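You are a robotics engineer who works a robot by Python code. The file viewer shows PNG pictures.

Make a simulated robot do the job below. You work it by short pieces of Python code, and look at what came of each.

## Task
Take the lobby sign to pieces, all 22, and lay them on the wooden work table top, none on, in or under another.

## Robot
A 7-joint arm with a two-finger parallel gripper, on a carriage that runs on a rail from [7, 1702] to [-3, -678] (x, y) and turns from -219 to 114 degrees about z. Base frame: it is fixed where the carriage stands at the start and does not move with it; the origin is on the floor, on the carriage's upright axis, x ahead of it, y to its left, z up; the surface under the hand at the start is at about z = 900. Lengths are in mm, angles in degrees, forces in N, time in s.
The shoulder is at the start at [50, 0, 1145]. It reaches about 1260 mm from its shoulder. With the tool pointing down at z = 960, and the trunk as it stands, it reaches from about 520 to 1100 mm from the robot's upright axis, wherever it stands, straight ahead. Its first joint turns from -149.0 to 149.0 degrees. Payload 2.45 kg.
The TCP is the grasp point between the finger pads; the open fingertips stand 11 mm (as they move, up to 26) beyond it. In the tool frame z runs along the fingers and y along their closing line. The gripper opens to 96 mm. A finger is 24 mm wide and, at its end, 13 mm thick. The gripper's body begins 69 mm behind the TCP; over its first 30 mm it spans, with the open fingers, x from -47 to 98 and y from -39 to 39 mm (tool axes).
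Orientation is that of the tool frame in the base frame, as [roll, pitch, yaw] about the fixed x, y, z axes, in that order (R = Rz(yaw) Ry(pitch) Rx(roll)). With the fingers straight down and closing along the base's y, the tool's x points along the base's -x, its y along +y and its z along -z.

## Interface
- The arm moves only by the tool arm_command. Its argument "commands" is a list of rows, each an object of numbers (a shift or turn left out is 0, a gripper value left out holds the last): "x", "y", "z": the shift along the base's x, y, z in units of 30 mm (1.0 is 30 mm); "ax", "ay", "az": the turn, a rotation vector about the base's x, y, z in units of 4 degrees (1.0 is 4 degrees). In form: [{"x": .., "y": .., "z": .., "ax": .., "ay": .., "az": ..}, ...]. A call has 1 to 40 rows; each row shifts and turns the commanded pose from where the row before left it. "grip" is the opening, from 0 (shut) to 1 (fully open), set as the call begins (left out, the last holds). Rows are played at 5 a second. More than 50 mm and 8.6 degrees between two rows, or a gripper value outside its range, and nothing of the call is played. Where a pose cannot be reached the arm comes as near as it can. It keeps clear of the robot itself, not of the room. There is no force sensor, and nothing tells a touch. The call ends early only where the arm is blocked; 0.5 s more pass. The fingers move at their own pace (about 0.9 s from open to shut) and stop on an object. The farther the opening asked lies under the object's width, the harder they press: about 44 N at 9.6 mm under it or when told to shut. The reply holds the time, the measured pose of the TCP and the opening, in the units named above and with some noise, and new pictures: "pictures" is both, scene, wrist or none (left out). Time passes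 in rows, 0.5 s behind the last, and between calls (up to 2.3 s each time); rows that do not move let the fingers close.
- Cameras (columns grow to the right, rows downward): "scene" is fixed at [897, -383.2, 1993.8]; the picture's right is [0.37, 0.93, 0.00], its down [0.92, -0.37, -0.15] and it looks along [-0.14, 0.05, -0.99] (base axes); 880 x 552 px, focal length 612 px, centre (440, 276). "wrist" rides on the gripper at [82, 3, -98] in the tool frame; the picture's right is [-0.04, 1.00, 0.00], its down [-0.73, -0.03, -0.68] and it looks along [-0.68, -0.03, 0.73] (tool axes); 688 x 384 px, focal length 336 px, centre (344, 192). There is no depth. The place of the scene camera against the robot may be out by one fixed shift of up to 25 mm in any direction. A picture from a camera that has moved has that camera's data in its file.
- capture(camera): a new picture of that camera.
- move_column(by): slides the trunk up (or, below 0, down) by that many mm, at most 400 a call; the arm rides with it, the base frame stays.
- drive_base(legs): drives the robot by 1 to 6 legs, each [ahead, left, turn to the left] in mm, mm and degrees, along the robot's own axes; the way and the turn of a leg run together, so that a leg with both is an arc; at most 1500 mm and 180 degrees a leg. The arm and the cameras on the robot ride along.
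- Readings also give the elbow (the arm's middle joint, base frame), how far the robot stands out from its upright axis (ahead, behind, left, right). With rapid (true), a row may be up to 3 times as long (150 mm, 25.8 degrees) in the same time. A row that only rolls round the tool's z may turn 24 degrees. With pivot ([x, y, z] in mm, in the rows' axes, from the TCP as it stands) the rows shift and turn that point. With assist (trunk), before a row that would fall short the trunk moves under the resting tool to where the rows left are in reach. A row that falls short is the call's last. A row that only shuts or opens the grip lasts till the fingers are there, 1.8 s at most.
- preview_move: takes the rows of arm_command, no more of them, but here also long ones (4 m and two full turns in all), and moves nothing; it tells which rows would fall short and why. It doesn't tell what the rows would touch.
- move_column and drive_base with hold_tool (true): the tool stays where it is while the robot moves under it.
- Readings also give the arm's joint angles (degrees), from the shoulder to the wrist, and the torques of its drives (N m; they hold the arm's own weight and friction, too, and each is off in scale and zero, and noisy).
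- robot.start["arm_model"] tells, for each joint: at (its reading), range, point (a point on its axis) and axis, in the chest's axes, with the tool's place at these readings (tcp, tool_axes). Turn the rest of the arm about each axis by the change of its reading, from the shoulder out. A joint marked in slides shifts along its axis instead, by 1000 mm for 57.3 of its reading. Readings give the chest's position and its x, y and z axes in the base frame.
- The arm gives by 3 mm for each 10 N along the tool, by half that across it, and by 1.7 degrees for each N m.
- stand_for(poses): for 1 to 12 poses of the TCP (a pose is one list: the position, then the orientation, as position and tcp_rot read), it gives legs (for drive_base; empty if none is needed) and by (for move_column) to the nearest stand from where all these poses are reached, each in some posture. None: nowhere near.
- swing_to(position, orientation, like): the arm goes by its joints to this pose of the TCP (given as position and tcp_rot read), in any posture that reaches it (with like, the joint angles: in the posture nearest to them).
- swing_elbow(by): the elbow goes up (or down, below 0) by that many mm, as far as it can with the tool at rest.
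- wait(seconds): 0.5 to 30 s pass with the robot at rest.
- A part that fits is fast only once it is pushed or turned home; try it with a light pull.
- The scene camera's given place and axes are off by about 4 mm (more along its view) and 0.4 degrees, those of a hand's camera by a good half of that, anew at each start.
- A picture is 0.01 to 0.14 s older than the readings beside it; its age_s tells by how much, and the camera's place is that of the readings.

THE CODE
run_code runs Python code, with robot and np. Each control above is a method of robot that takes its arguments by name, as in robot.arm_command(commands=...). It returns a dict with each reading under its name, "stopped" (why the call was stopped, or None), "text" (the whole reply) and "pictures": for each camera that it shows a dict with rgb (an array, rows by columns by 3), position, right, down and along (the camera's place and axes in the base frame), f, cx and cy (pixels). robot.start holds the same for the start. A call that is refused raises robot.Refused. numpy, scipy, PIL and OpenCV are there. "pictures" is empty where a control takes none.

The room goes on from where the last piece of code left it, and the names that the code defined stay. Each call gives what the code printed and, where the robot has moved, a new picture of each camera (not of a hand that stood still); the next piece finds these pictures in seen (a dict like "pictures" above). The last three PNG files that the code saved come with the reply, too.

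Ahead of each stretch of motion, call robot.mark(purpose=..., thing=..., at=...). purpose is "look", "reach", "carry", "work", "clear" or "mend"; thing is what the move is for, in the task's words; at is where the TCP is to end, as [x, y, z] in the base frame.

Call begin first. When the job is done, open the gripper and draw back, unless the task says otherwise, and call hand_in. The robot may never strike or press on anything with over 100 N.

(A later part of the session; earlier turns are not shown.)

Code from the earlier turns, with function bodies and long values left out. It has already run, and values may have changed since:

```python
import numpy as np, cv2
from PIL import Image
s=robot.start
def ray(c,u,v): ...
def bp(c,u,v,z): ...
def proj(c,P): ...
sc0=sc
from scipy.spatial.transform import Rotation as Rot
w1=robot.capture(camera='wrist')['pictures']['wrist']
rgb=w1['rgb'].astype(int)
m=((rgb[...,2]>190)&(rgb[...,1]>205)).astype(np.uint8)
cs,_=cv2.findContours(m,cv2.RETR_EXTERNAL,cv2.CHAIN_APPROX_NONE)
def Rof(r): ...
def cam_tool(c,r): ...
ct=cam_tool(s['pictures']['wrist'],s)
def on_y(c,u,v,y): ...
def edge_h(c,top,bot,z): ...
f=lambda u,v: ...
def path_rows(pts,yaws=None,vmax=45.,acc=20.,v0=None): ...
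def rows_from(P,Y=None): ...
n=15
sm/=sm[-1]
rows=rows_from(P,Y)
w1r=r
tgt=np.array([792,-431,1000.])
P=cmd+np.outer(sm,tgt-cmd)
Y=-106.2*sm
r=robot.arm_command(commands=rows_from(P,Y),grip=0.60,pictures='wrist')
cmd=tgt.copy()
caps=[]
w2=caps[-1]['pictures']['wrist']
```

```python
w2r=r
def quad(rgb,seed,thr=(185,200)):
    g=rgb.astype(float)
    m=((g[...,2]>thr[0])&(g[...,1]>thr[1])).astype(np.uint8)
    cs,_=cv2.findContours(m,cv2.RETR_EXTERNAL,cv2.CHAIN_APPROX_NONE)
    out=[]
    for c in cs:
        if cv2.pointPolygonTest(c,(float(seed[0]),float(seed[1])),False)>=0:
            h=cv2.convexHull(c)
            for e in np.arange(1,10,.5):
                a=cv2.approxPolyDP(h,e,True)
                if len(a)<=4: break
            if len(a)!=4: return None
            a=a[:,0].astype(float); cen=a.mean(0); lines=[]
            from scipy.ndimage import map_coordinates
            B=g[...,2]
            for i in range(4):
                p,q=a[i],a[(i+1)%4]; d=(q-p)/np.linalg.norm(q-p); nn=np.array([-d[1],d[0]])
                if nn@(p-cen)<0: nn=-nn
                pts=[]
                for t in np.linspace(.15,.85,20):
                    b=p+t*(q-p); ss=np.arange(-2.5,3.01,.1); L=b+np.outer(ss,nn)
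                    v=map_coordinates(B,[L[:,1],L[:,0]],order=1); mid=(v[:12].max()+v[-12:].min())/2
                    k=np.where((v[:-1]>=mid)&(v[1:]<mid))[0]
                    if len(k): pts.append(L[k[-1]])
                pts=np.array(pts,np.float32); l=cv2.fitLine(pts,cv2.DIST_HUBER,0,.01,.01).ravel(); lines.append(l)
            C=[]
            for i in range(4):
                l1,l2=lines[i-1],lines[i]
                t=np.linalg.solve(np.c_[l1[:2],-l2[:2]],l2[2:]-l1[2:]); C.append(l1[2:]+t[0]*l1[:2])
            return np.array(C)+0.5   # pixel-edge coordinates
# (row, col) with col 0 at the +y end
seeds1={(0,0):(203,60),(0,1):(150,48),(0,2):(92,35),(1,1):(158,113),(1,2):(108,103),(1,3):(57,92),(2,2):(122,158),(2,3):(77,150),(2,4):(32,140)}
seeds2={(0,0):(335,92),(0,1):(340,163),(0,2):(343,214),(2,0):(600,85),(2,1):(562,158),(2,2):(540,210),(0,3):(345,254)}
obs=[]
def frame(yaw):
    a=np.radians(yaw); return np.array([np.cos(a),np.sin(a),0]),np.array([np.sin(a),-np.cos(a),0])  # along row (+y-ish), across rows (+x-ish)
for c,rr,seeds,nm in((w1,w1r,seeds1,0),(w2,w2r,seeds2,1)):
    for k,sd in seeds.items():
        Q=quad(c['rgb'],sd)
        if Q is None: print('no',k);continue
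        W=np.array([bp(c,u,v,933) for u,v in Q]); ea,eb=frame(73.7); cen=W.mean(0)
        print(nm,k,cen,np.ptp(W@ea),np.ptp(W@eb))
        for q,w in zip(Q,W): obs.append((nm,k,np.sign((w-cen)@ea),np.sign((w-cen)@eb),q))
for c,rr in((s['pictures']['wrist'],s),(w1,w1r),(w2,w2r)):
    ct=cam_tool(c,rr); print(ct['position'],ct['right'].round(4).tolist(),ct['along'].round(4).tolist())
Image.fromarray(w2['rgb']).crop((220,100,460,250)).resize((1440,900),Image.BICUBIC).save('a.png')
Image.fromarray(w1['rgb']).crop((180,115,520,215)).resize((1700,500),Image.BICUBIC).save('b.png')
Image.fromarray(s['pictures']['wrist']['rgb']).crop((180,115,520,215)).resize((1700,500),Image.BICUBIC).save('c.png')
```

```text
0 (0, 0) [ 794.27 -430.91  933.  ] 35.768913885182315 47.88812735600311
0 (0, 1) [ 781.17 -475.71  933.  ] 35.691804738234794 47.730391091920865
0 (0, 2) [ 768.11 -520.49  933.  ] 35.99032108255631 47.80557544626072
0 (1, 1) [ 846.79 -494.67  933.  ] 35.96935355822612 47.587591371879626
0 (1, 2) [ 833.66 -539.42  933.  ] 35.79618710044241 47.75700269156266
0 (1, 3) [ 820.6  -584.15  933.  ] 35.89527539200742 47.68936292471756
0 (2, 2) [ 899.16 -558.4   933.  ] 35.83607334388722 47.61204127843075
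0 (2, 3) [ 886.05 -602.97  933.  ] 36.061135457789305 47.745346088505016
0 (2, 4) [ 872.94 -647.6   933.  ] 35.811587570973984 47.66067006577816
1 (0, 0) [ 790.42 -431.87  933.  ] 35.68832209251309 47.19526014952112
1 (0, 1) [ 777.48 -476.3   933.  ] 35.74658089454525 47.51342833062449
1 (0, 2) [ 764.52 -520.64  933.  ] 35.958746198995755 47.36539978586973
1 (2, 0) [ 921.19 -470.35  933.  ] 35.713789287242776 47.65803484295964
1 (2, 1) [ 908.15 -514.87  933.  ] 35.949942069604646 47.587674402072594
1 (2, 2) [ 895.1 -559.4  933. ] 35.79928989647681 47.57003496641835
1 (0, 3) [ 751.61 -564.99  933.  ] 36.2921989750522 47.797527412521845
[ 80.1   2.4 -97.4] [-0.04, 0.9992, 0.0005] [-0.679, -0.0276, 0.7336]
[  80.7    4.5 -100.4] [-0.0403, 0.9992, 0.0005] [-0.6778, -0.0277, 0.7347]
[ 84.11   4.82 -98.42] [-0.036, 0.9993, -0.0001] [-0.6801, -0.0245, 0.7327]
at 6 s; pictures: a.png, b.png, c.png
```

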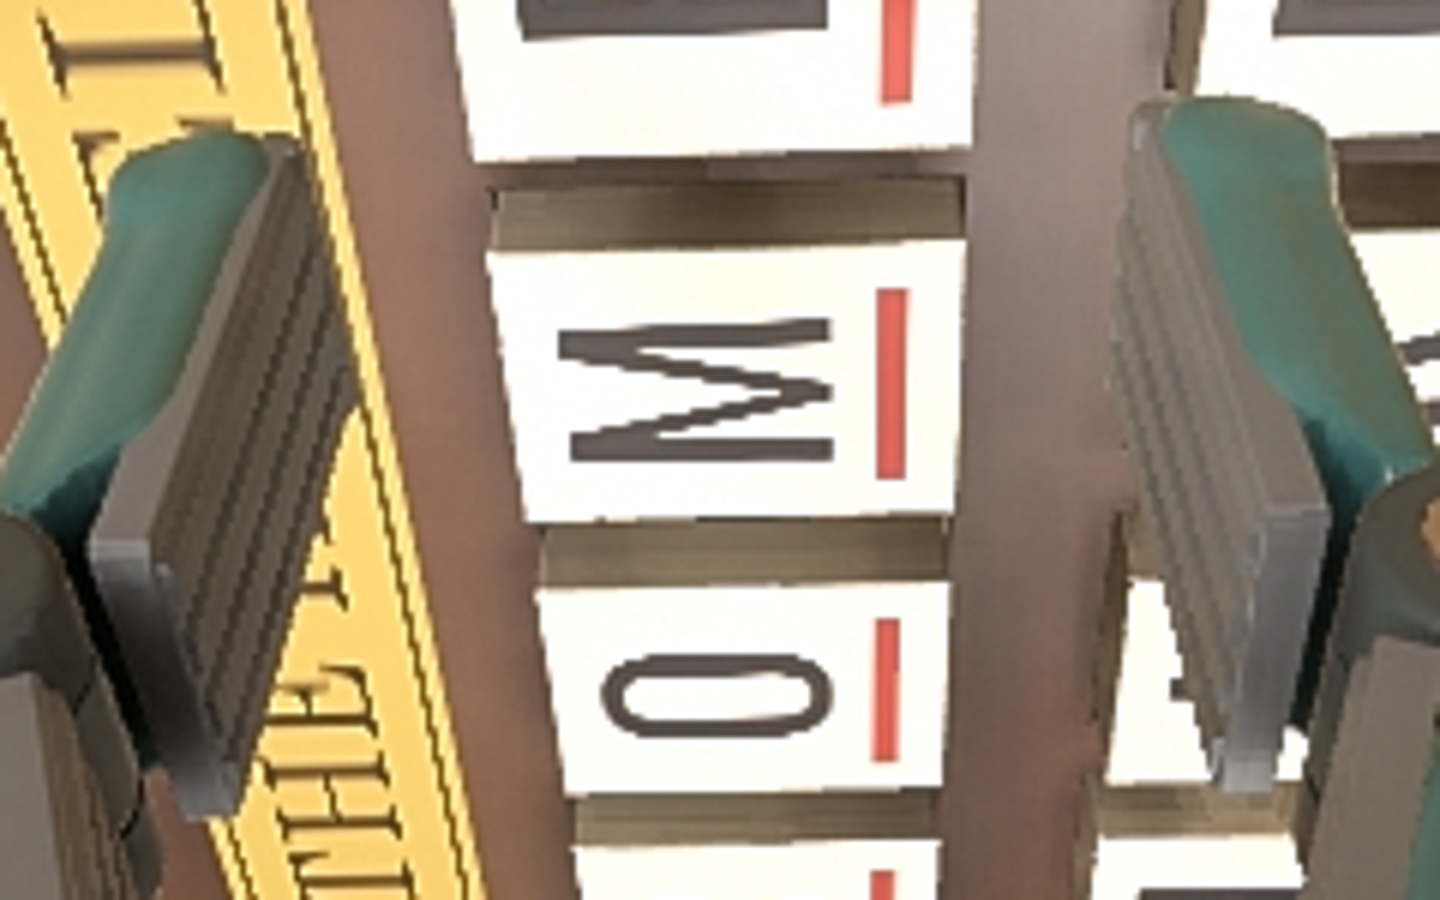

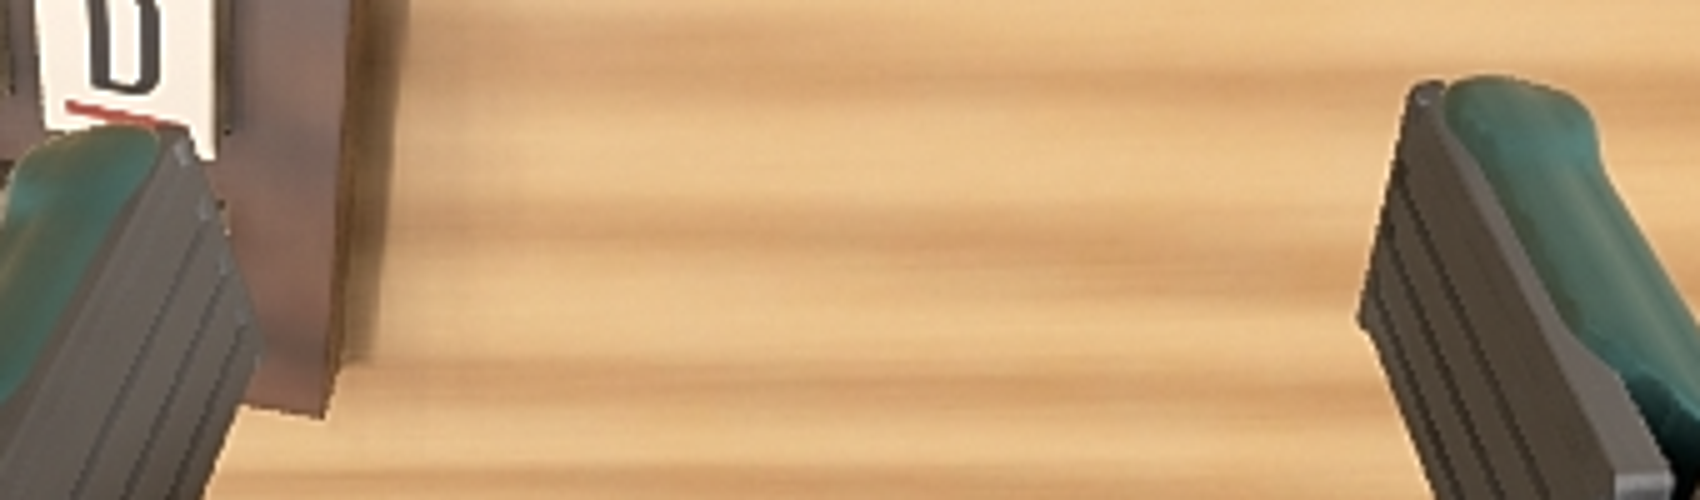

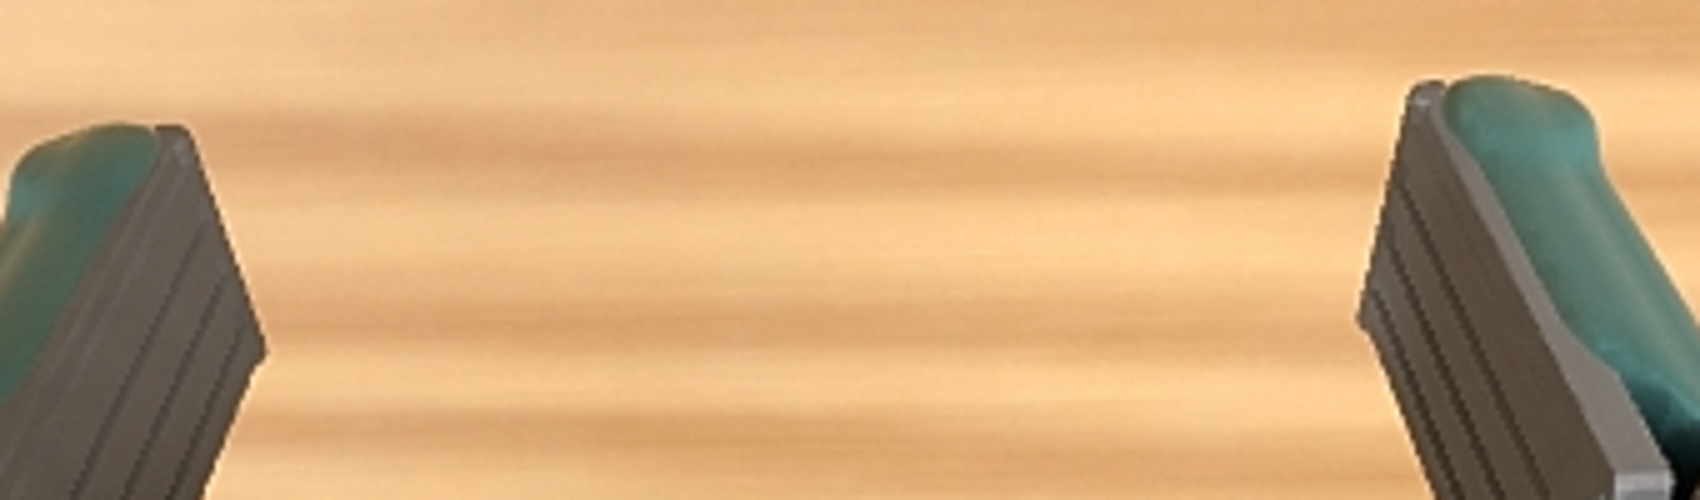

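```python
from scipy.optimize import least_squares
ct0=cam_tool(s['pictures']['wrist'],s)
M0=np.array([ct0['right'],ct0['down'],ct0['along']]).T
U,_,Vt=np.linalg.svd(M0); M0=U@Vt
def mkcam(p,R,mp,M):
    A=R@M; return dict(position=p+R@mp,right=A[:,0],down=A[:,1],along=A[:,2],f=336.3,cx=344.,cy=192.)
def Rtool(yaw): return Rot.from_euler('xyz',[180,0,yaw],degrees=True).as_matrix()
poses=[(np.array([758.0,-300.2,1140.6]),Rtool(180)),(np.array([791.9,-431.3,1000.3]),Rtool(73.75))]
fo=lambda u,v:np.array([180+u/5,115+v/5]); fc=lambda u,v:np.array([220+u/6,100+v/6])
fing=[(0,1,-47.9,fo(190,128)),(0,-1,-47.9,fo(268,353)),(0,1,47.9,fo(1408,88)),(0,-1,47.9,fo(1357,320)),
      (1,1,-28.9,fc(303,140)),(1,-1,-28.9,fc(362,392)),(1,1,28.9,fc(1130,110)),(1,-1,28.9,fc(1107,365))]
def unpack(x):
    return x[0:3],Rot.from_rotvec(np.radians(x[3:6])).as_matrix()@M0,x[6:9],x[9],x[10:14],x[14:17],x[17:]
def res(x):
    mp,M,g0,yaw,(pa,pb,w,h),(hw,z0,z1),dp=unpack(x); ea,eb=frame(yaw); out=[]
    cams=[mkcam(p+dp[6*i:6*i+3],Rot.from_rotvec(np.radians(dp[6*i+3:6*i+6])).as_matrix()@R,mp,M) for i,(p,R) in enumerate(poses)]
    for nm,(i,j),sa,sb,q in obs:
        out+=list((proj(cams[nm],g0-j*pa*ea+i*pb*eb+sa*w/2*ea+sb*h/2*eb)-q)/.4)
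    c=mkcam(np.zeros(3),np.eye(3),mp,M)
    for k,sx,y,q in fing: out+=list((proj(c,[sx*hw,y,(z0,z1)[k]])-q)/.8)
    out+=list((mp-[82,3.5,-98.3])/2.5)+list(x[3:6]/.3)+[(hw-11)/1.,(z0-11)/.7]
    out+=list(dp/np.tile([.8,.8,.8,.12,.12,.12],len(poses)))
    return np.array(out)
x0=np.r_[82,3,-98,0,0,0,792,-431,933,73.7,46.7,68.5,35.5,47.5,11,11,22,np.zeros(12)]
o=least_squares(res,x0,loss='soft_l1'); x=o.x; sd=np.sqrt(np.diag(np.linalg.inv(o.jac.T@o.jac)))
print(x[:17]);print(sd[:17]);print(x[17:]); print(np.sqrt(np.mean(o.fun**2)), o.fun[2*len(obs):2*len(obs)+16])
mp,M,g0,gyaw,(pa,pb,tw,th),_,_=unpack(x)
c2=mkcam(*poses[1],mp,M); c1=mkcam(*poses[0],mp,M)
f=lambda u,v:np.array([90+u/6,v/6])
for t,b in [((800,247),(822,220)),((465,168),(497,140)),((507,597),(535,562))]: print(edge_h(c1,f(*t),f(*b),g0[2]))
print(edge_h(c2,fc(487,253),fc(498,192),g0[2]),edge_h(c2,fc(966,240),fc(960,180),g0[2]))
print('board',edge_h(c1,f(930,1192),f(950,1130),g0[2]-12.3), bp(c1,*f(930,1192),g0[2]-12.3),bp(c2,153,8,g0[2]-12.3))
```

```text
[  85.28    5.76 -100.22    0.22    0.      0.14  790.31 -431.34  932.02   73.54   46.98   68.86   35.93   47.93   11.56   11.12   23.8 ]
[0.38 0.5  0.82 0.12 0.11 0.21 0.69 0.97 1.78 0.24 0.32 0.47 0.26 0.33 0.2  0.7  0.89]
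[-0.16 -0.   -0.17  0.04 -0.01 -0.1   0.16  0.    0.17  0.03  0.1   0.08]
0.499549685632036 [ 0.03  0.82 -0.12 -0.98  0.45  0.63  0.18 -0.67  0.34 -0.78 -0.23  0.48 -0.1  -0.55 -0.75  1.33]
(np.float64(11.999999999993634), np.float64(0.18471406739428647))
(np.float64(12.499999999993747), np.float64(0.19818557469731096))
(np.float64(12.59999999999377), np.float64(0.08320151504692282))
(np.float64(11.199999999993452), np.float64(0.09923423377511818)) (np.float64(10.899999999993383), np.float64(0.3438518561385303))
board (np.float64(20.499999999995566), np.float64(0.05289731240969885)) [ 976.95 -440.44  919.72] [ 717.71 -364.18  919.72]
at 6 s; pictures: none, as the robot has not moved
```

```python
ea,eb=frame(73.6)
tgt=np.array([790.3,-431.3,947.8])
P=[cmd,[790.8,-431.2,985],[790.3,-431.3,966],[790.3,-431.3,953],tgt]
r=robot.arm_command(commands=rows_from(P,[0,-.2,-.2,-.2,-.2]),pictures='wrist'); cmd=tgt.copy(); cyaw=73.6
print(r['text'])
w3=r['pictures']['wrist']
Image.fromarray(w3['rgb']).crop((170,40,520,280)).resize((1400,960),Image.BICUBIC).save('a.png')
c3=mkcam(cmd,Rtool(cyaw),mp,M)
Q=quad(w3['rgb'],(340,165)); print(Q)
if Q is not None: print(np.array([bp(c3,u,v,932) for u,v in Q]).mean(0))
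```

```text
t: 7.4
position: [790.0, -432.7, 946.6]
tcp_rot: [-179.9, -0.2, 73.7]
grip_width: 57.9
joint angles: [6.4, 91.5, 8.2, 8.2, 0.2, -91.6, 99.7]
joint torques: [-0.8, 29.85, 1.53, 1.84, 0.13, 0.47, 0.15]
elbow: [693.1, -420.8, 1162.6]
joints allow a turn about the tool's z of: [70.0, -270.0]
trunk travel left (down, up): [-650.0, 60.0]
robot x, y, heading: [-1.0, -347.4, -0.1]
stands out: [842.0, 219.0, 2262.0, 539.0]
chest position: [-1.9, -349.6, 1144.2]
chest axes: [[1.0, -0.0001, 0.0], [0.0001, 1.0, 0.0], [0.0, 0.0, 1.0]]
None
at 7 s; pictures: scene, wrist, a.png
```

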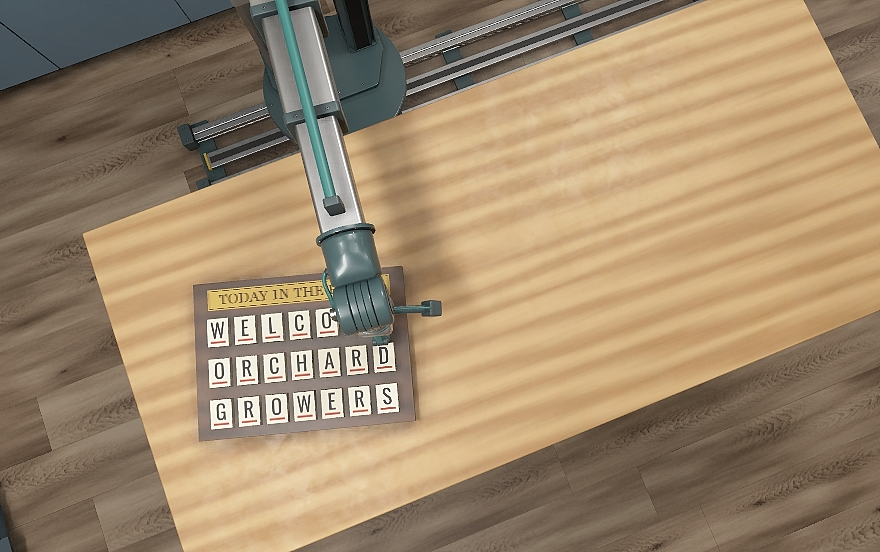

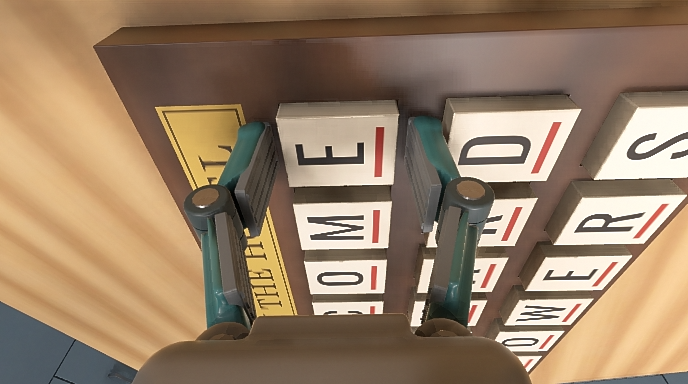

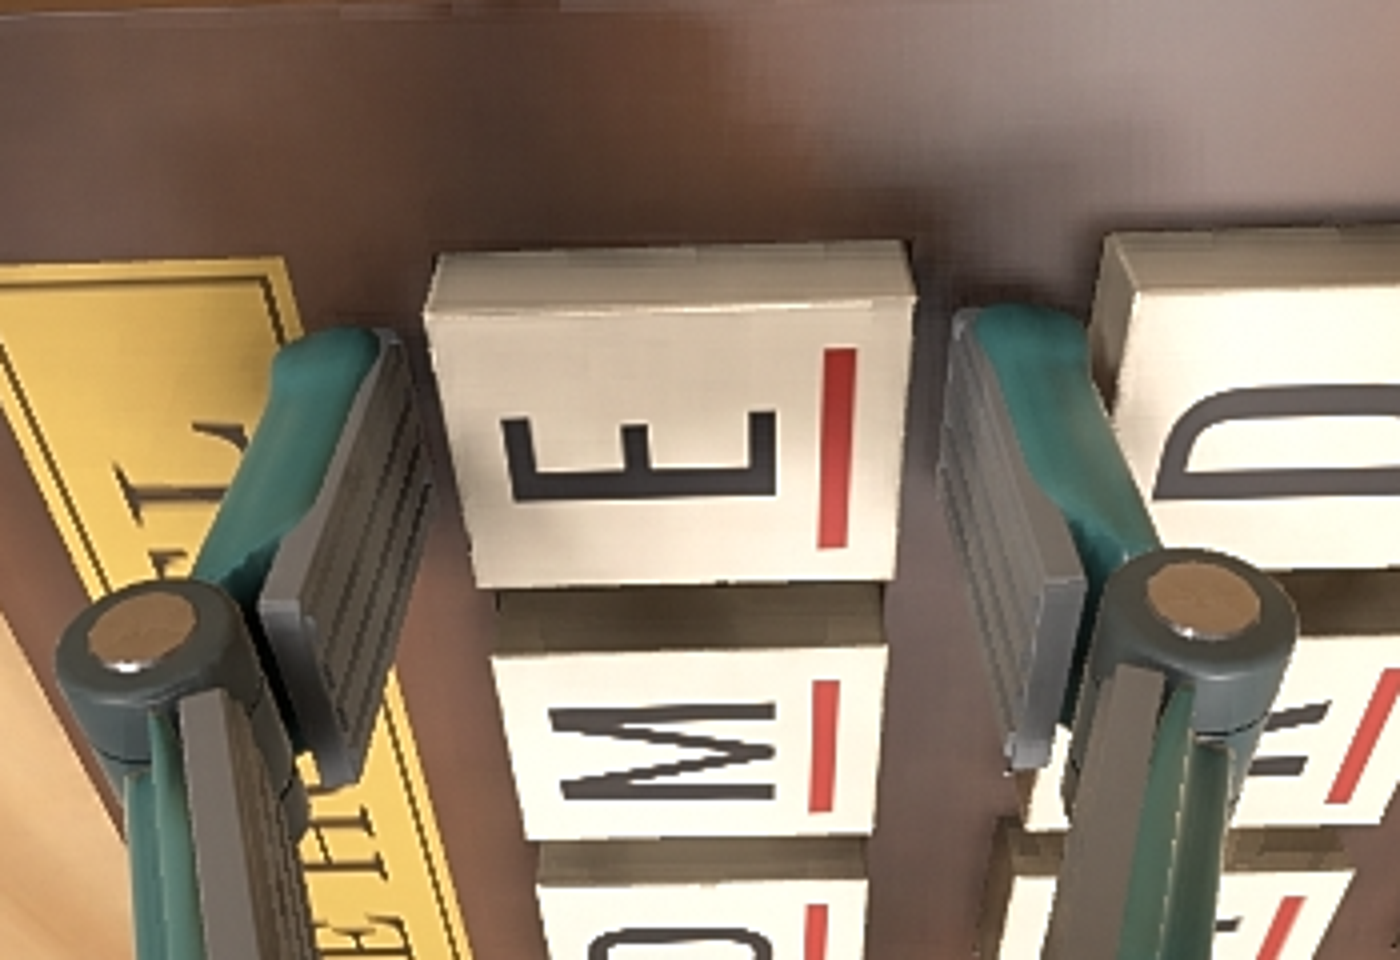

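```python
ctool=mkcam(np.zeros(3),np.eye(3),mp,M)
def tile_in_tool(Q,free=False):
    # Q order: near-left, near-right, far-right, far-left
    S=np.array([[18,-24,0],[18,24,0],[-18,24,0],[-18,-24,0.]])
    def f(x):
        R=Rot.from_rotvec(np.radians([x[4],x[5],x[3]] if free else [0,0,x[3]])).as_matrix()
        return (proj(ctool,S@R.T+x[:3])-Q).ravel()
    o=least_squares(f,[0,0,15,0,0,0] if free else [0,0,15,0]); return o.x,np.abs(o.fun).max()
Q=np.array([(426,318),(915,297),(893,580),(478,588)])/4+[170,40]
print(tile_in_tool(Q))
xx,_=tile_in_tool(Q)
for t,b in(((426,318),(440,255)),((915,297),(903,241))):
    P=bp(ctool,*(np.array(t)/4+[170,40]),xx[2]); zs=np.arange(0,30,.1); e=np.linalg.norm(proj(ctool,P+np.outer(zs,[0,0,1]))-(np.array(b)/4+[170,40]),axis=1); print(zs[e.argmin()])
```

```text
(array([-0.3 , -0.36, 15.95,  0.12]), np.float64(0.736502839952152))
12.5
11.3
at 7 s; pictures: none, as the robot has not moved
```

```python
r=robot.arm_command(commands=[{}],grip=0.39,pictures='wrist'); print(r['t'],r['grip_width'],r['position'],r['joint torques'])
wg=r['pictures']['wrist']
robot.mark(purpose="work",thing="letter tile E (WELCOME, last)",at=[790,-431,975])
P=[cmd+[0,0,d] for d in (0,3,7,12,19,27)]
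r=robot.arm_command(commands=rows_from(P),pictures='wrist'); cmd=P[-1].copy()
print(r['text'])
w4=r['pictures']['wrist']
Image.fromarray(wg['rgb']).crop((170,0,520,240)).resize((1400,960),Image.BICUBIC).save('b.png')
Image.fromarray(w4['rgb']).crop((170,0,520,240)).resize((1400,960),Image.BICUBIC).save('a.png')
```

```text
8.4 47.9 [791.0, -431.6, 948.9] [-0.38, 27.52, 0.86, 1.79, 0.27, 0.29, 0.12]
t: 9.9
position: [789.8, -432.7, 974.7]
tcp_rot: [-180.0, -0.2, 73.3]
grip_width: 47.9
joint angles: [6.4, 93.6, 8.3, 8.3, 0.2, -93.7, 100.3]
joint torques: [-0.15, 31.35, 3.78, 2.95, 0.19, 0.25, 0.09]
elbow: [691.0, -422.6, 1184.5]
joints allow a turn about the tool's z of: [70.0, -270.0]
trunk travel left (down, up): [-650.0, 60.0]
robot x, y, heading: [-1.0, -347.4, -0.1]
stands out: [839.0, 219.0, 2262.0, 539.0]
chest position: [-1.9, -349.6, 1144.2]
chest axes: [[1.0, -0.0001, 0.0], [0.0001, 1.0, 0.0], [0.0, 0.0, 1.0]]
at 10 s; pictures: scene, wrist, b.png, a.png
```

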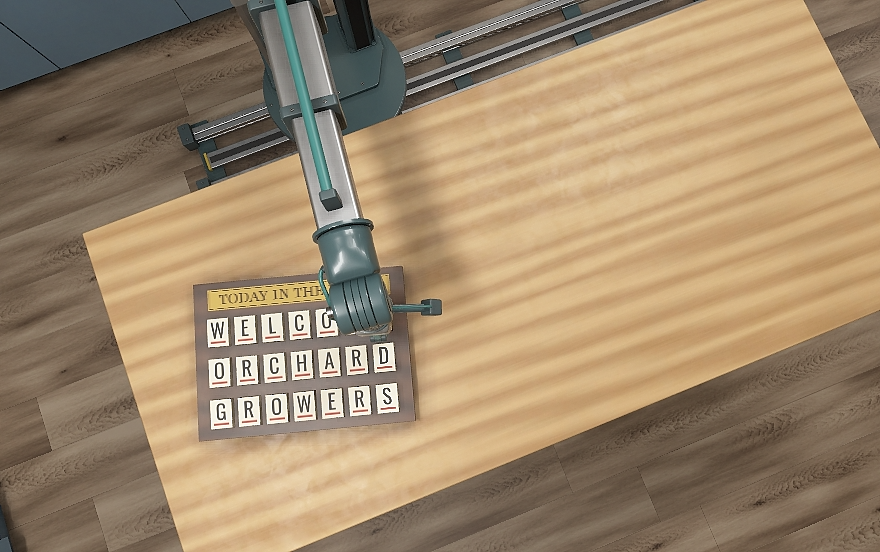

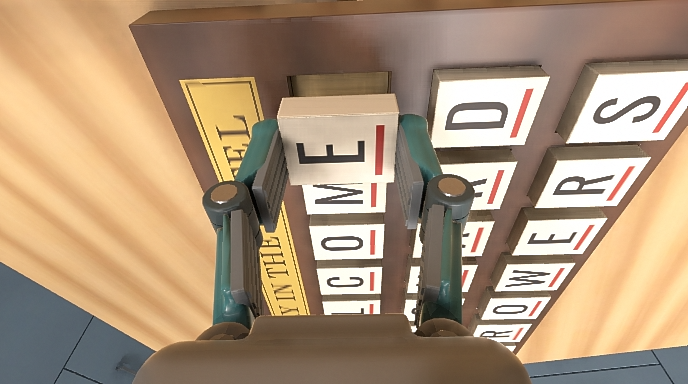

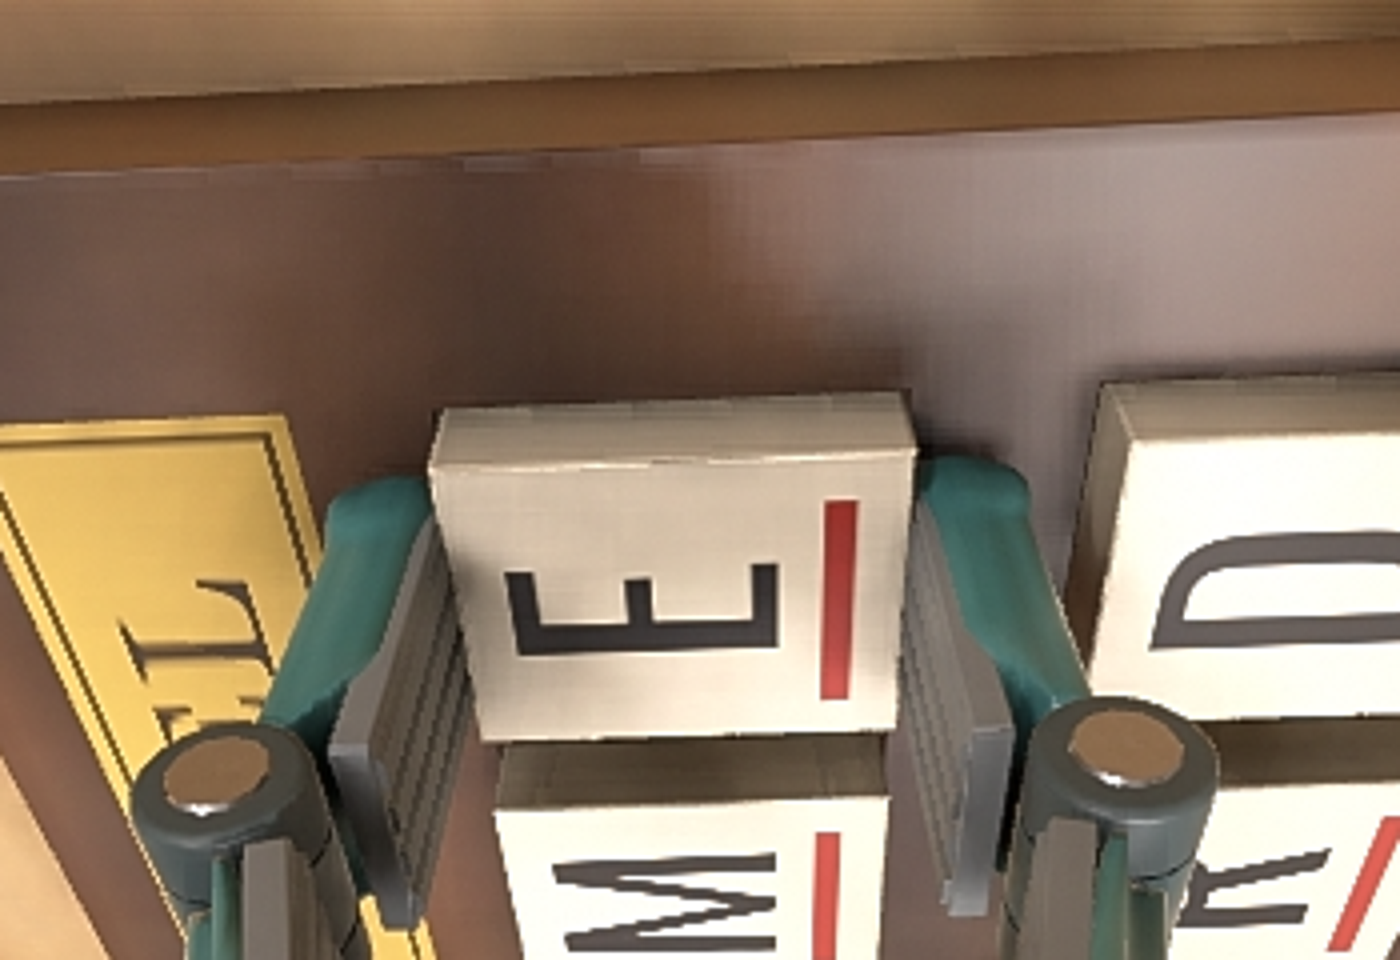

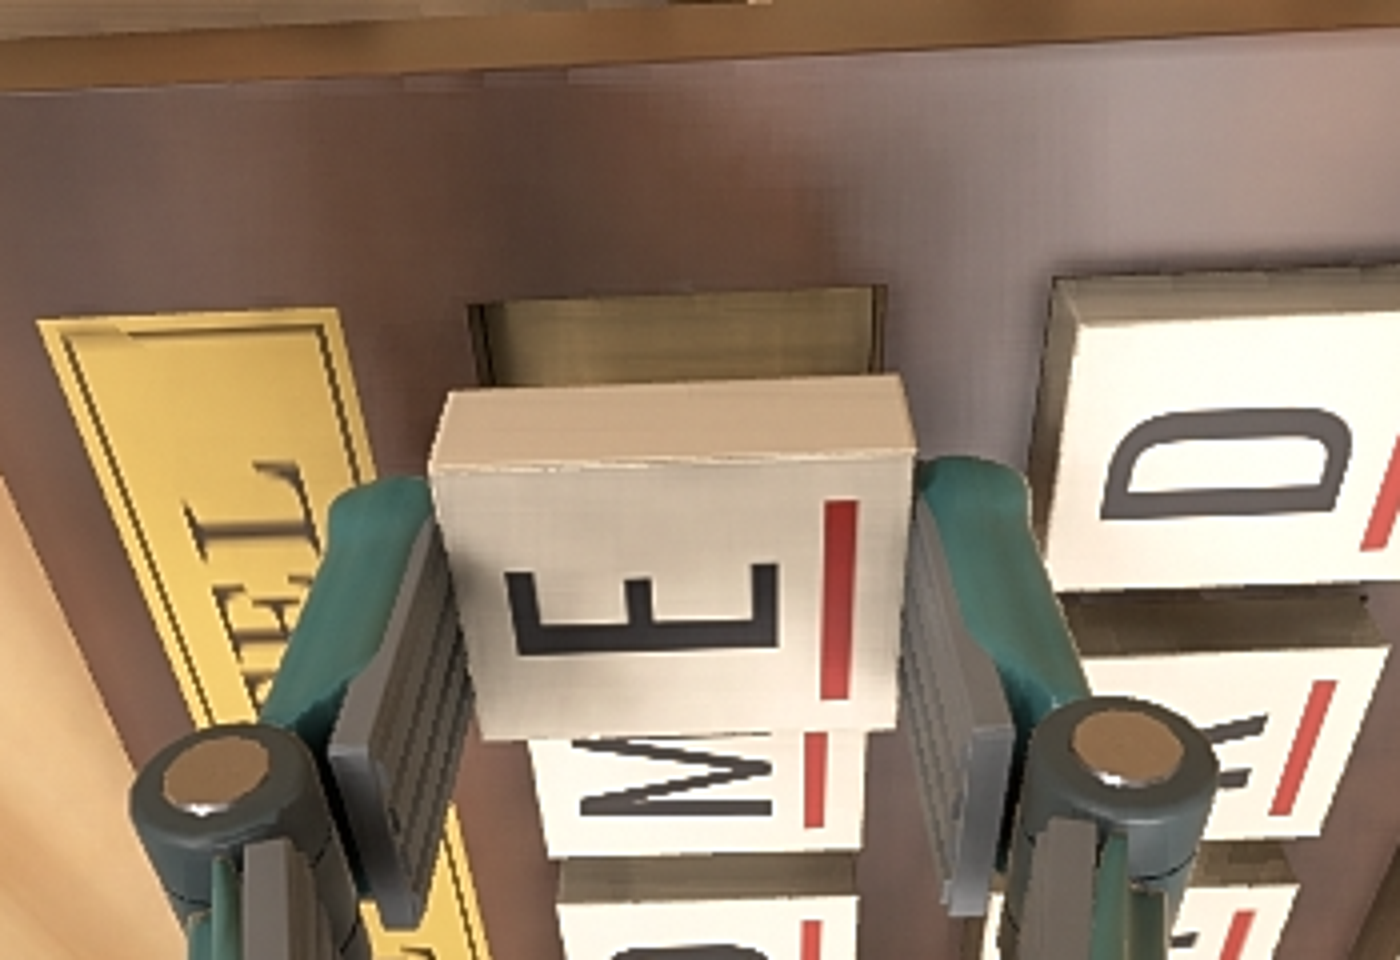

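```python
Q=np.array([(430,468),(917,451),(896,729),(481,741)])/4+[170,0]
xx,e=tile_in_tool(Q); print(xx,e)
def drop(t,b,z):
    P=bp(ctool,*t,z); zs=np.arange(0,40,.1); e=np.linalg.norm(proj(ctool,P+np.outer(zs,[0,0,1]))-b,axis=1); return zs[e.argmin()],e.min()
g=lambda u,v:np.array([u/4+170,v/4])
print(drop(g(430,468),g(449,393),xx[2]),drop(g(917,451),g(901,376),xx[2]))
print(drop(g(430,468),g(443,409),xx[2]),drop(g(917,451),g(905,393),xx[2]))
# board side from the grasp picture
zb=xx[2]+12
for (u,vt,vb) in((0,176,105),(700,147,75),(1399,113,39)):
    P=bp(ctool,*g(u,vt),zb); d=ray(ctool,*g(u,vb)); p=ctool['position']; Pb=p+d*(P[0]-p[0])/d[0]; print(P,Pb,Pb[2]-zb)
G0=np.array([790.3,-431.3,0])
def src(i,j): return G0-j*47.0*ea+i*68.9*eb
def dst(i,j): return G0+(100+(6-j)*57)*ea+(-115+i*88)*eb
for i in range(3):
    print([dst(i,j)[:2].round().tolist() for j in range(7)])
img=sc0['rgb'].copy(); img=cv2.resize(img,None,fx=1.5,fy=1.5)
off=np.array([790.3,-431.3,932])-bp(sc0,*proj(sc0,[778.7,-448.1,925]),932); print(off)
for i in range(3):
    for j in range(7):
        for fn,z in((dst,916),(src,932)):
            C=np.array([fn(i,j)+a*18*ea+b*24*eb+[0,0,z]-off for a,b in((1,1),(1,-1),(-1,-1),(-1,1))])
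            cv2.polylines(img,[((proj(sc0,C)+.5)*1.5).round().astype(np.int32)],True,(255,0,0),1)
Image.fromarray(img).save('a.png')
```

```text
[-0.01 -0.04 17.06  0.14] 0.41011596128879546
(np.float64(15.4), np.float64(0.6543276835144334)) (np.float64(15.600000000000001), np.float64(0.28887592608391455))
(np.float64(11.8), np.float64(0.9823499558253471)) (np.float64(11.8), np.float64(0.31548496259550396))
[ 43.32 -61.58  29.06] [ 43.32 -70.18  51.07] 22.00606064959007
[43.22  3.77 29.06] [43.22  3.72 50.96] 21.90164123672548
[43.56 66.81 29.06] [43.56 75.12 51.35] 22.286416651621693
[[805.0, 25.0], [789.0, -29.0], [773.0, -84.0], [756.0, -139.0], [740.0, -194.0], [724.0, -248.0], [708.0, -303.0]]
[[889.0, 0.0], [873.0, -54.0], [857.0, -109.0], [841.0, -164.0], [825.0, -218.0], [809.0, -273.0], [793.0, -328.0]]
[[974.0, -25.0], [958.0, -79.0], [941.0, -134.0], [925.0, -189.0], [909.0, -243.0], [893.0, -298.0], [877.0, -353.0]]
[10.75 16.39  0.  ]
at 10 s; pictures: a.png
```

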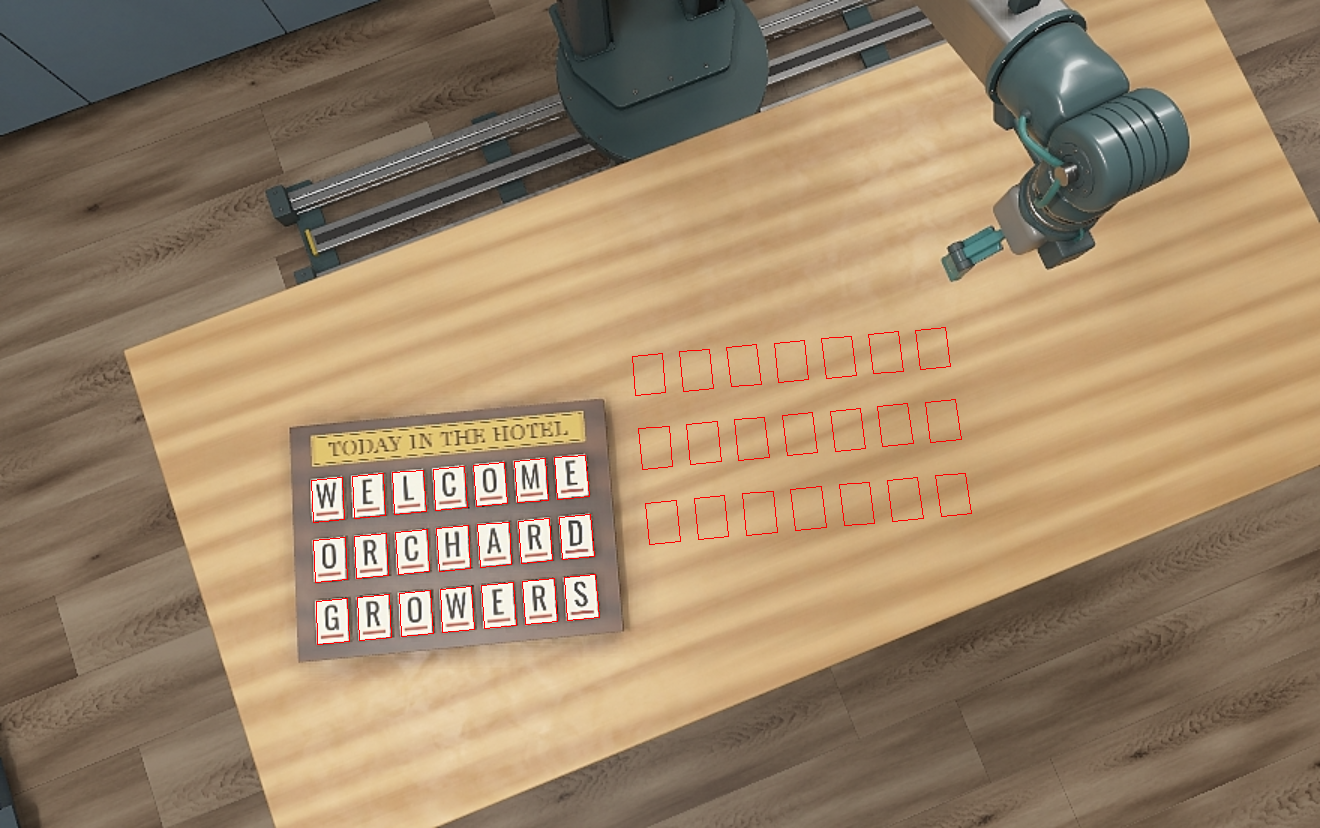

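```python
def hprof(L,vmax=46.):
    ramp=[7,19,32,42]
    n=max(0,int(np.ceil((L-2*sum(ramp))/vmax)))
    v=np.array(ramp+[vmax]*n+ramp[::-1],float); return np.cumsum(v)/v.sum()
def arc(a,b,pre,up,top,down,post):
    a=np.array(a,float);b=np.array(b,float)
    sp=hprof(np.linalg.norm((b-a)[:2])); n=len(sp)
    z=np.full(n,float(top)); z[:len(up)]=up; z[n-len(down):]=down
    P=[a]+[[a[0],a[1],q] for q in pre]+[[*(a+t*(b-a))[:2],q] for t,q in zip(sp,z)]+[[b[0],b[1],q] for q in post]+[b]
    P=np.array(P); assert np.linalg.norm(np.diff(P,axis=0),axis=1).max()<49.8
    return P
ZG=947.8; ZP=930.3
def play(P,**k):
    global cmd
    r=robot.arm_command(commands=rows_from(P),**k)
    cmd=np.array(P[-1],float)
    err=np.array(r['position'])-cmd
    print(' t',r['t'],'err',err,'rot',r['tcp_rot'],'w',r['grip_width'],'tq2',r['joint torques'][1],r['stopped'])
    if r['stopped'] or np.abs(err).max()>4.5: print(r['text']); raise RuntimeError('off')
    return r
b=dst(0,0)+[0,0,ZP]
P=arc(cmd,b,[],[983,988],990,[984,972,957],[943,934.5])
print(robot.preview_move(commands=rows_from(P))['text'])
robot.mark(purpose="carry",thing="letter tile E (WELCOME, last)",at=b.round().tolist())
r=play(P,pictures='wrist'); print(r['text'])
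w5=r['pictures']['wrist']
Image.fromarray(w5['rgb']).crop((170,0,520,240)).resize((1400,960),Image.BICUBIC).save('a.png')
```

```text
every row is in reach
 t 13.8 err [-0.97 -1.09  1.8 ] rot [-180.0, -0.1, 73.3] w 47.9 tq2 32.77 None
t: 13.8
position: [803.8, 24.1, 932.1]
tcp_rot: [-180.0, -0.1, 73.3]
grip_width: 47.9
joint angles: [-26.3, 90.2, 11.0, 11.0, 0.1, -90.2, 132.9]
joint torques: [-0.93, 32.77, -0.26, 1.08, 0.14, 0.48, 0.14]
elbow: [713.2, -20.4, 1147.5]
joints allow a turn about the tool's z of: [40.0, -300.0]
trunk travel left (down, up): [-650.0, 60.0]
robot x, y, heading: [-1.0, -347.4, -0.1]
stands out: [856.0, 219.0, 2262.0, 539.0]
chest position: [-2.1, -349.6, 1144.2]
chest axes: [[1.0, -0.0001, 0.0001], [0.0001, 1.0, 0.0001], [-0.0001, -0.0001, 1.0]]
at 14 s; pictures: scene, wrist, a.png
```

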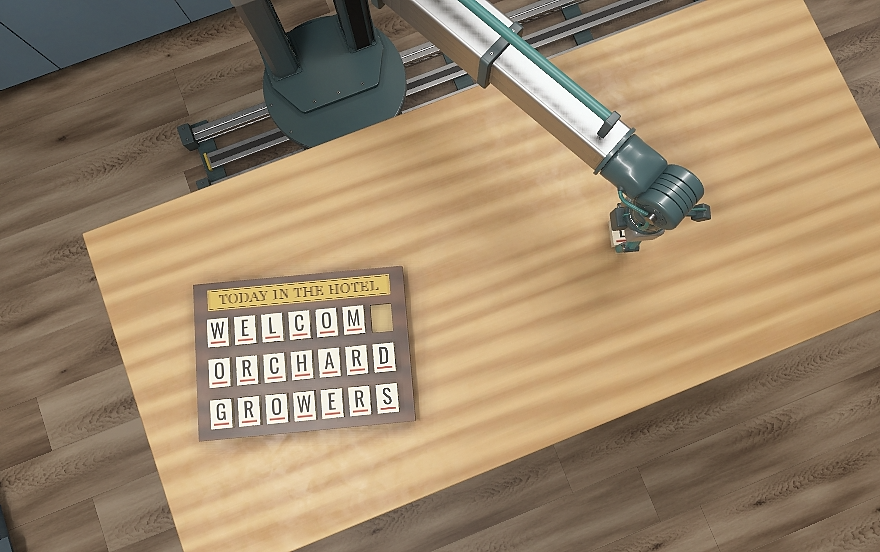

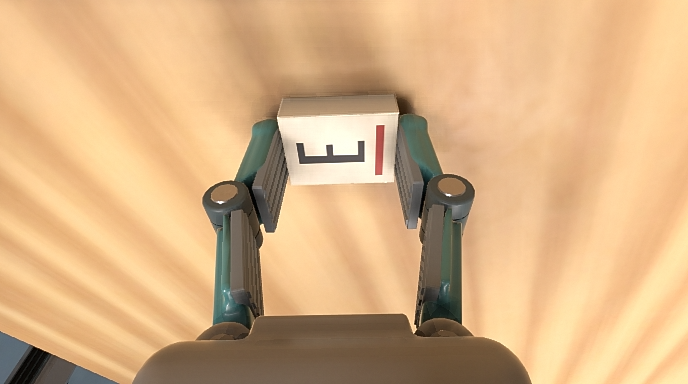

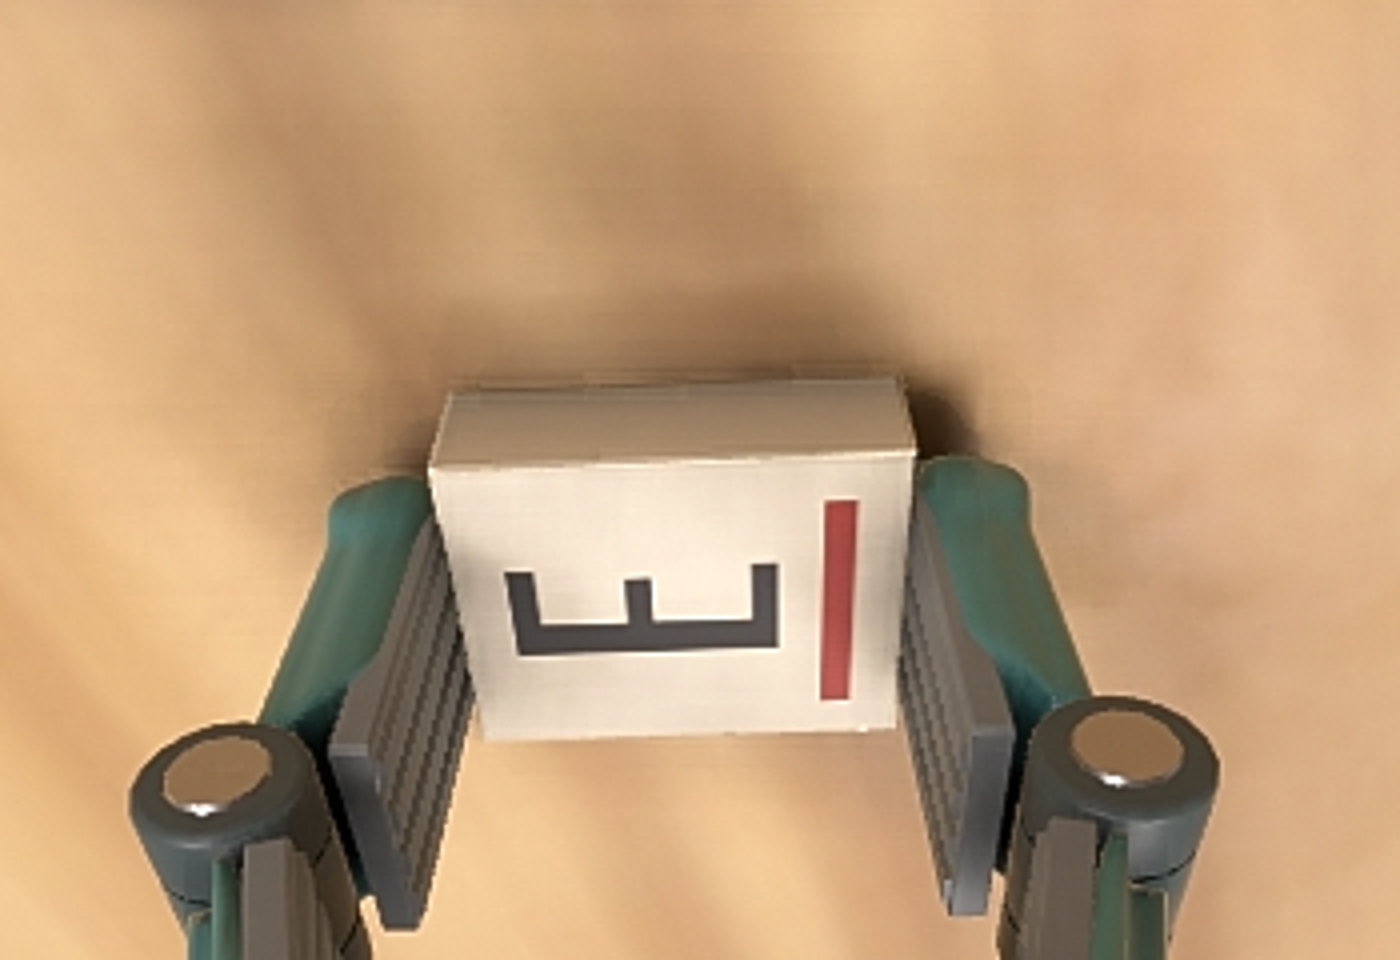

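```python
robot.mark(purpose="clear",thing="letter tile E (WELCOME, last)",at=cmd.round().tolist())
r=robot.arm_command(commands=[{}],grip=0.585,pictures='wrist'); print(r['t'],r['grip_width'],r['position'],r['joint torques'])
w6=robot.capture(camera='wrist')['pictures']['wrist']
Image.fromarray(w6['rgb']).crop((170,0,520,240)).resize((1400,960),Image.BICUBIC).save('a.png')
def redbar(rgb,box=(355,105,405,195)):
    x0,y0,x1,y1=box; g=rgb[y0:y1,x0:x1].astype(float)
    w=np.clip((g[...,0]-g[...,1]-55)/30,0,1)*(g[...,1]<130)
    n,l,st,ce=cv2.connectedComponentsWithStats((w>0).astype(np.uint8))
    if n<2: return None
    k=1+st[1:,4].argmax(); w=w*(l==k); yy,xx=np.mgrid[y0:y1,x0:x1]
    return np.array([(w*xx).sum()/w.sum(),(w*yy).sum()/w.sum(),w.sum()])
for w in(w3,wg,w4,w5,w6): print(redbar(w['rgb']))
```

```text
14.6 55.4 [804.7, 25.5, 930.8] [-0.13, 34.97, -0.04, 1.31, 0.18, 0.4, 0.09]
[378.59 151.47 346.2 ]
[379.   149.41 333.5 ]
[379.   149.69 319.93]
[378.99 149.04 315.57]
[379.21 150.61 341.3 ]
at 15 s; pictures: scene, wrist, a.png
```

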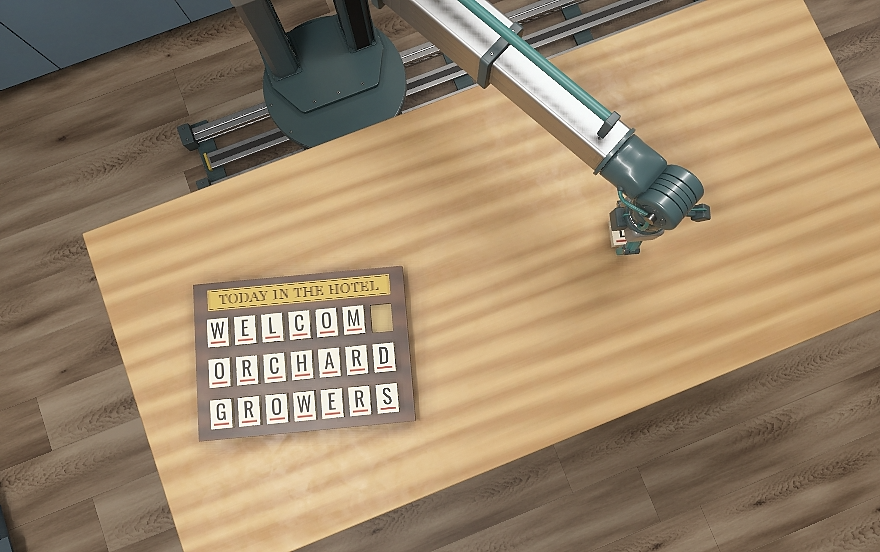

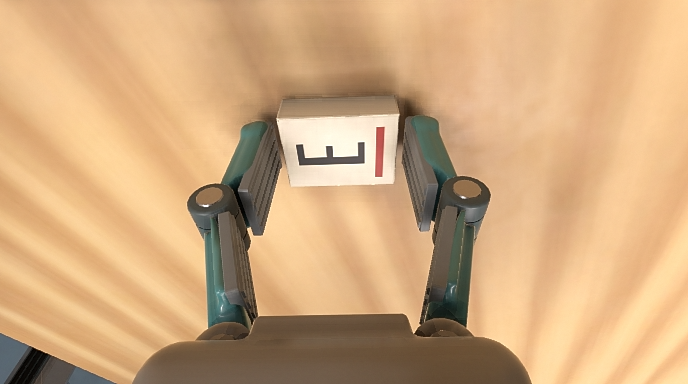

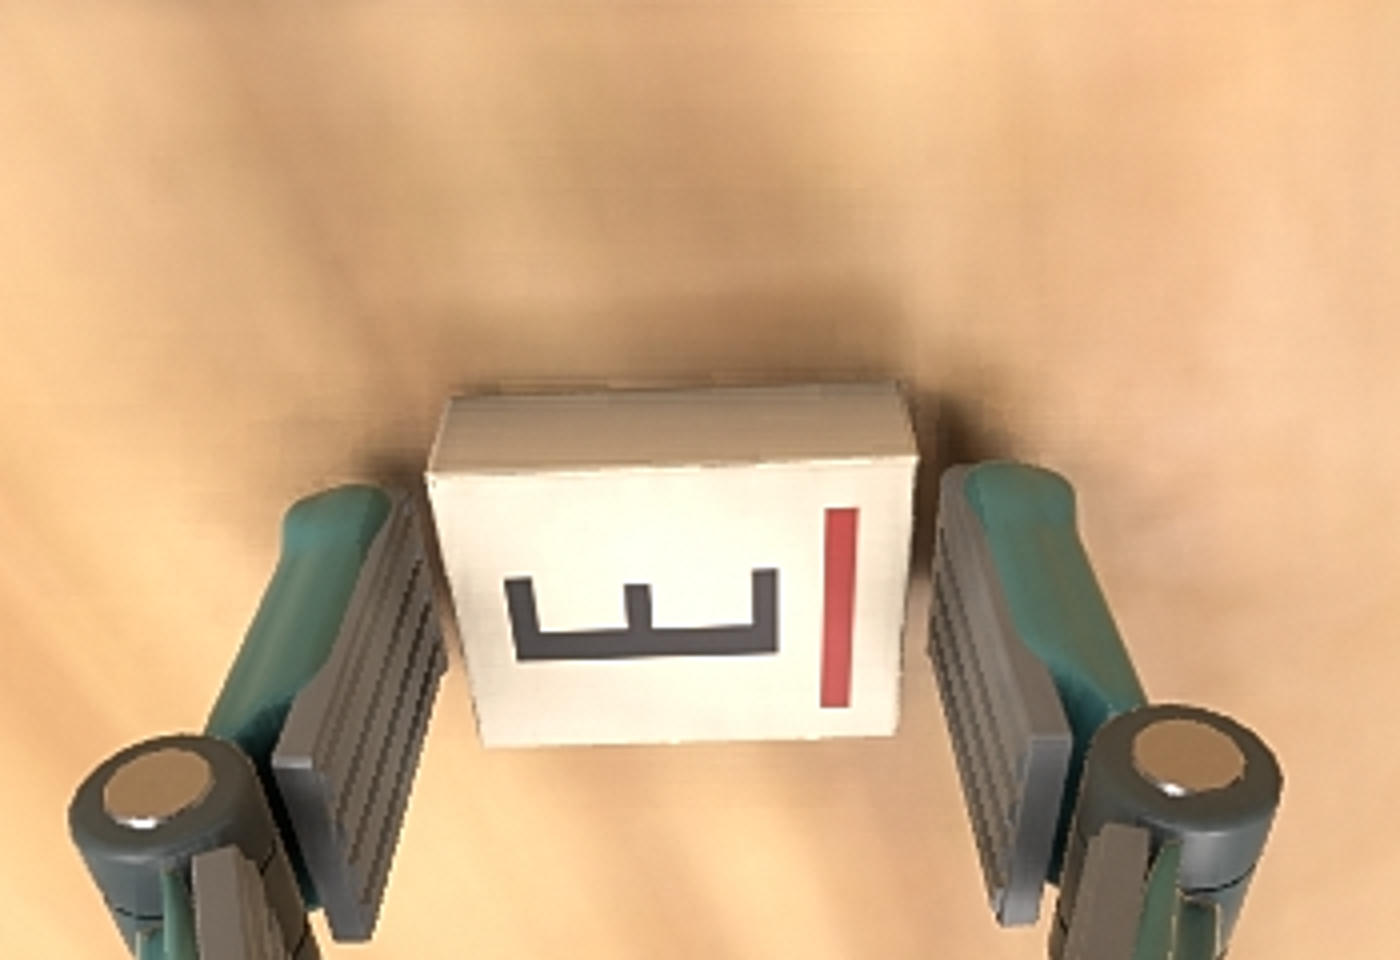

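```python
words=["WELCOME","ORCHARD","GROWERS"]
def name(i,j): return f"letter tile {words[i][6-j]} ({words[i]}, letter {7-j})"
ref=bp(ctool,*(redbar(w3['rgb'])[:2]+.5),15.95)-[-0.3,-0.36,0]
def tile_off(rgb,z=16.0):
    b=redbar(rgb)
    if b is None: return None,0
    return (bp(ctool,*(b[:2]+.5),z)-ref)[:2], b[2]
corr=np.zeros(3)
def reach(i,j):
    b=src(i,j)+corr+[0,0,ZG]
    P=arc(cmd,b,[939],[953,968,978],983,[981,977,971],[961,952.5])
    robot.mark(purpose="reach",thing=name(i,j),at=b.round().tolist())
    r=play(P,pictures='wrist')
    w=r['pictures']['wrist']; o,a=tile_off(w['rgb']); print(name(i,j),'tile in hand frame',o,a,'age',w['age_s'])
    return r,o,a
r,o,a=reach(1,0)
Image.fromarray(r['pictures']['wrist']['rgb']).crop((170,40,520,280)).resize((1400,960),Image.BICUBIC).save('a.png')
print(tile_off(robot.capture(camera='wrist')['pictures']['wrist']['rgb']))
```

```text
t 19.2 err [-0.4  -1.25 -0.2 ] rot [179.9, -0.1, 73.3] w 55.4 tq2 32.83 None
letter tile D (ORCHARD, letter 7) tile in hand frame [-0.26  0.13] 348.1333333333333 age 0.028
(array([-0.19,  0.13]), np.float64(359.66666666666663))
at 19 s; pictures: scene, wrist, a.png
```

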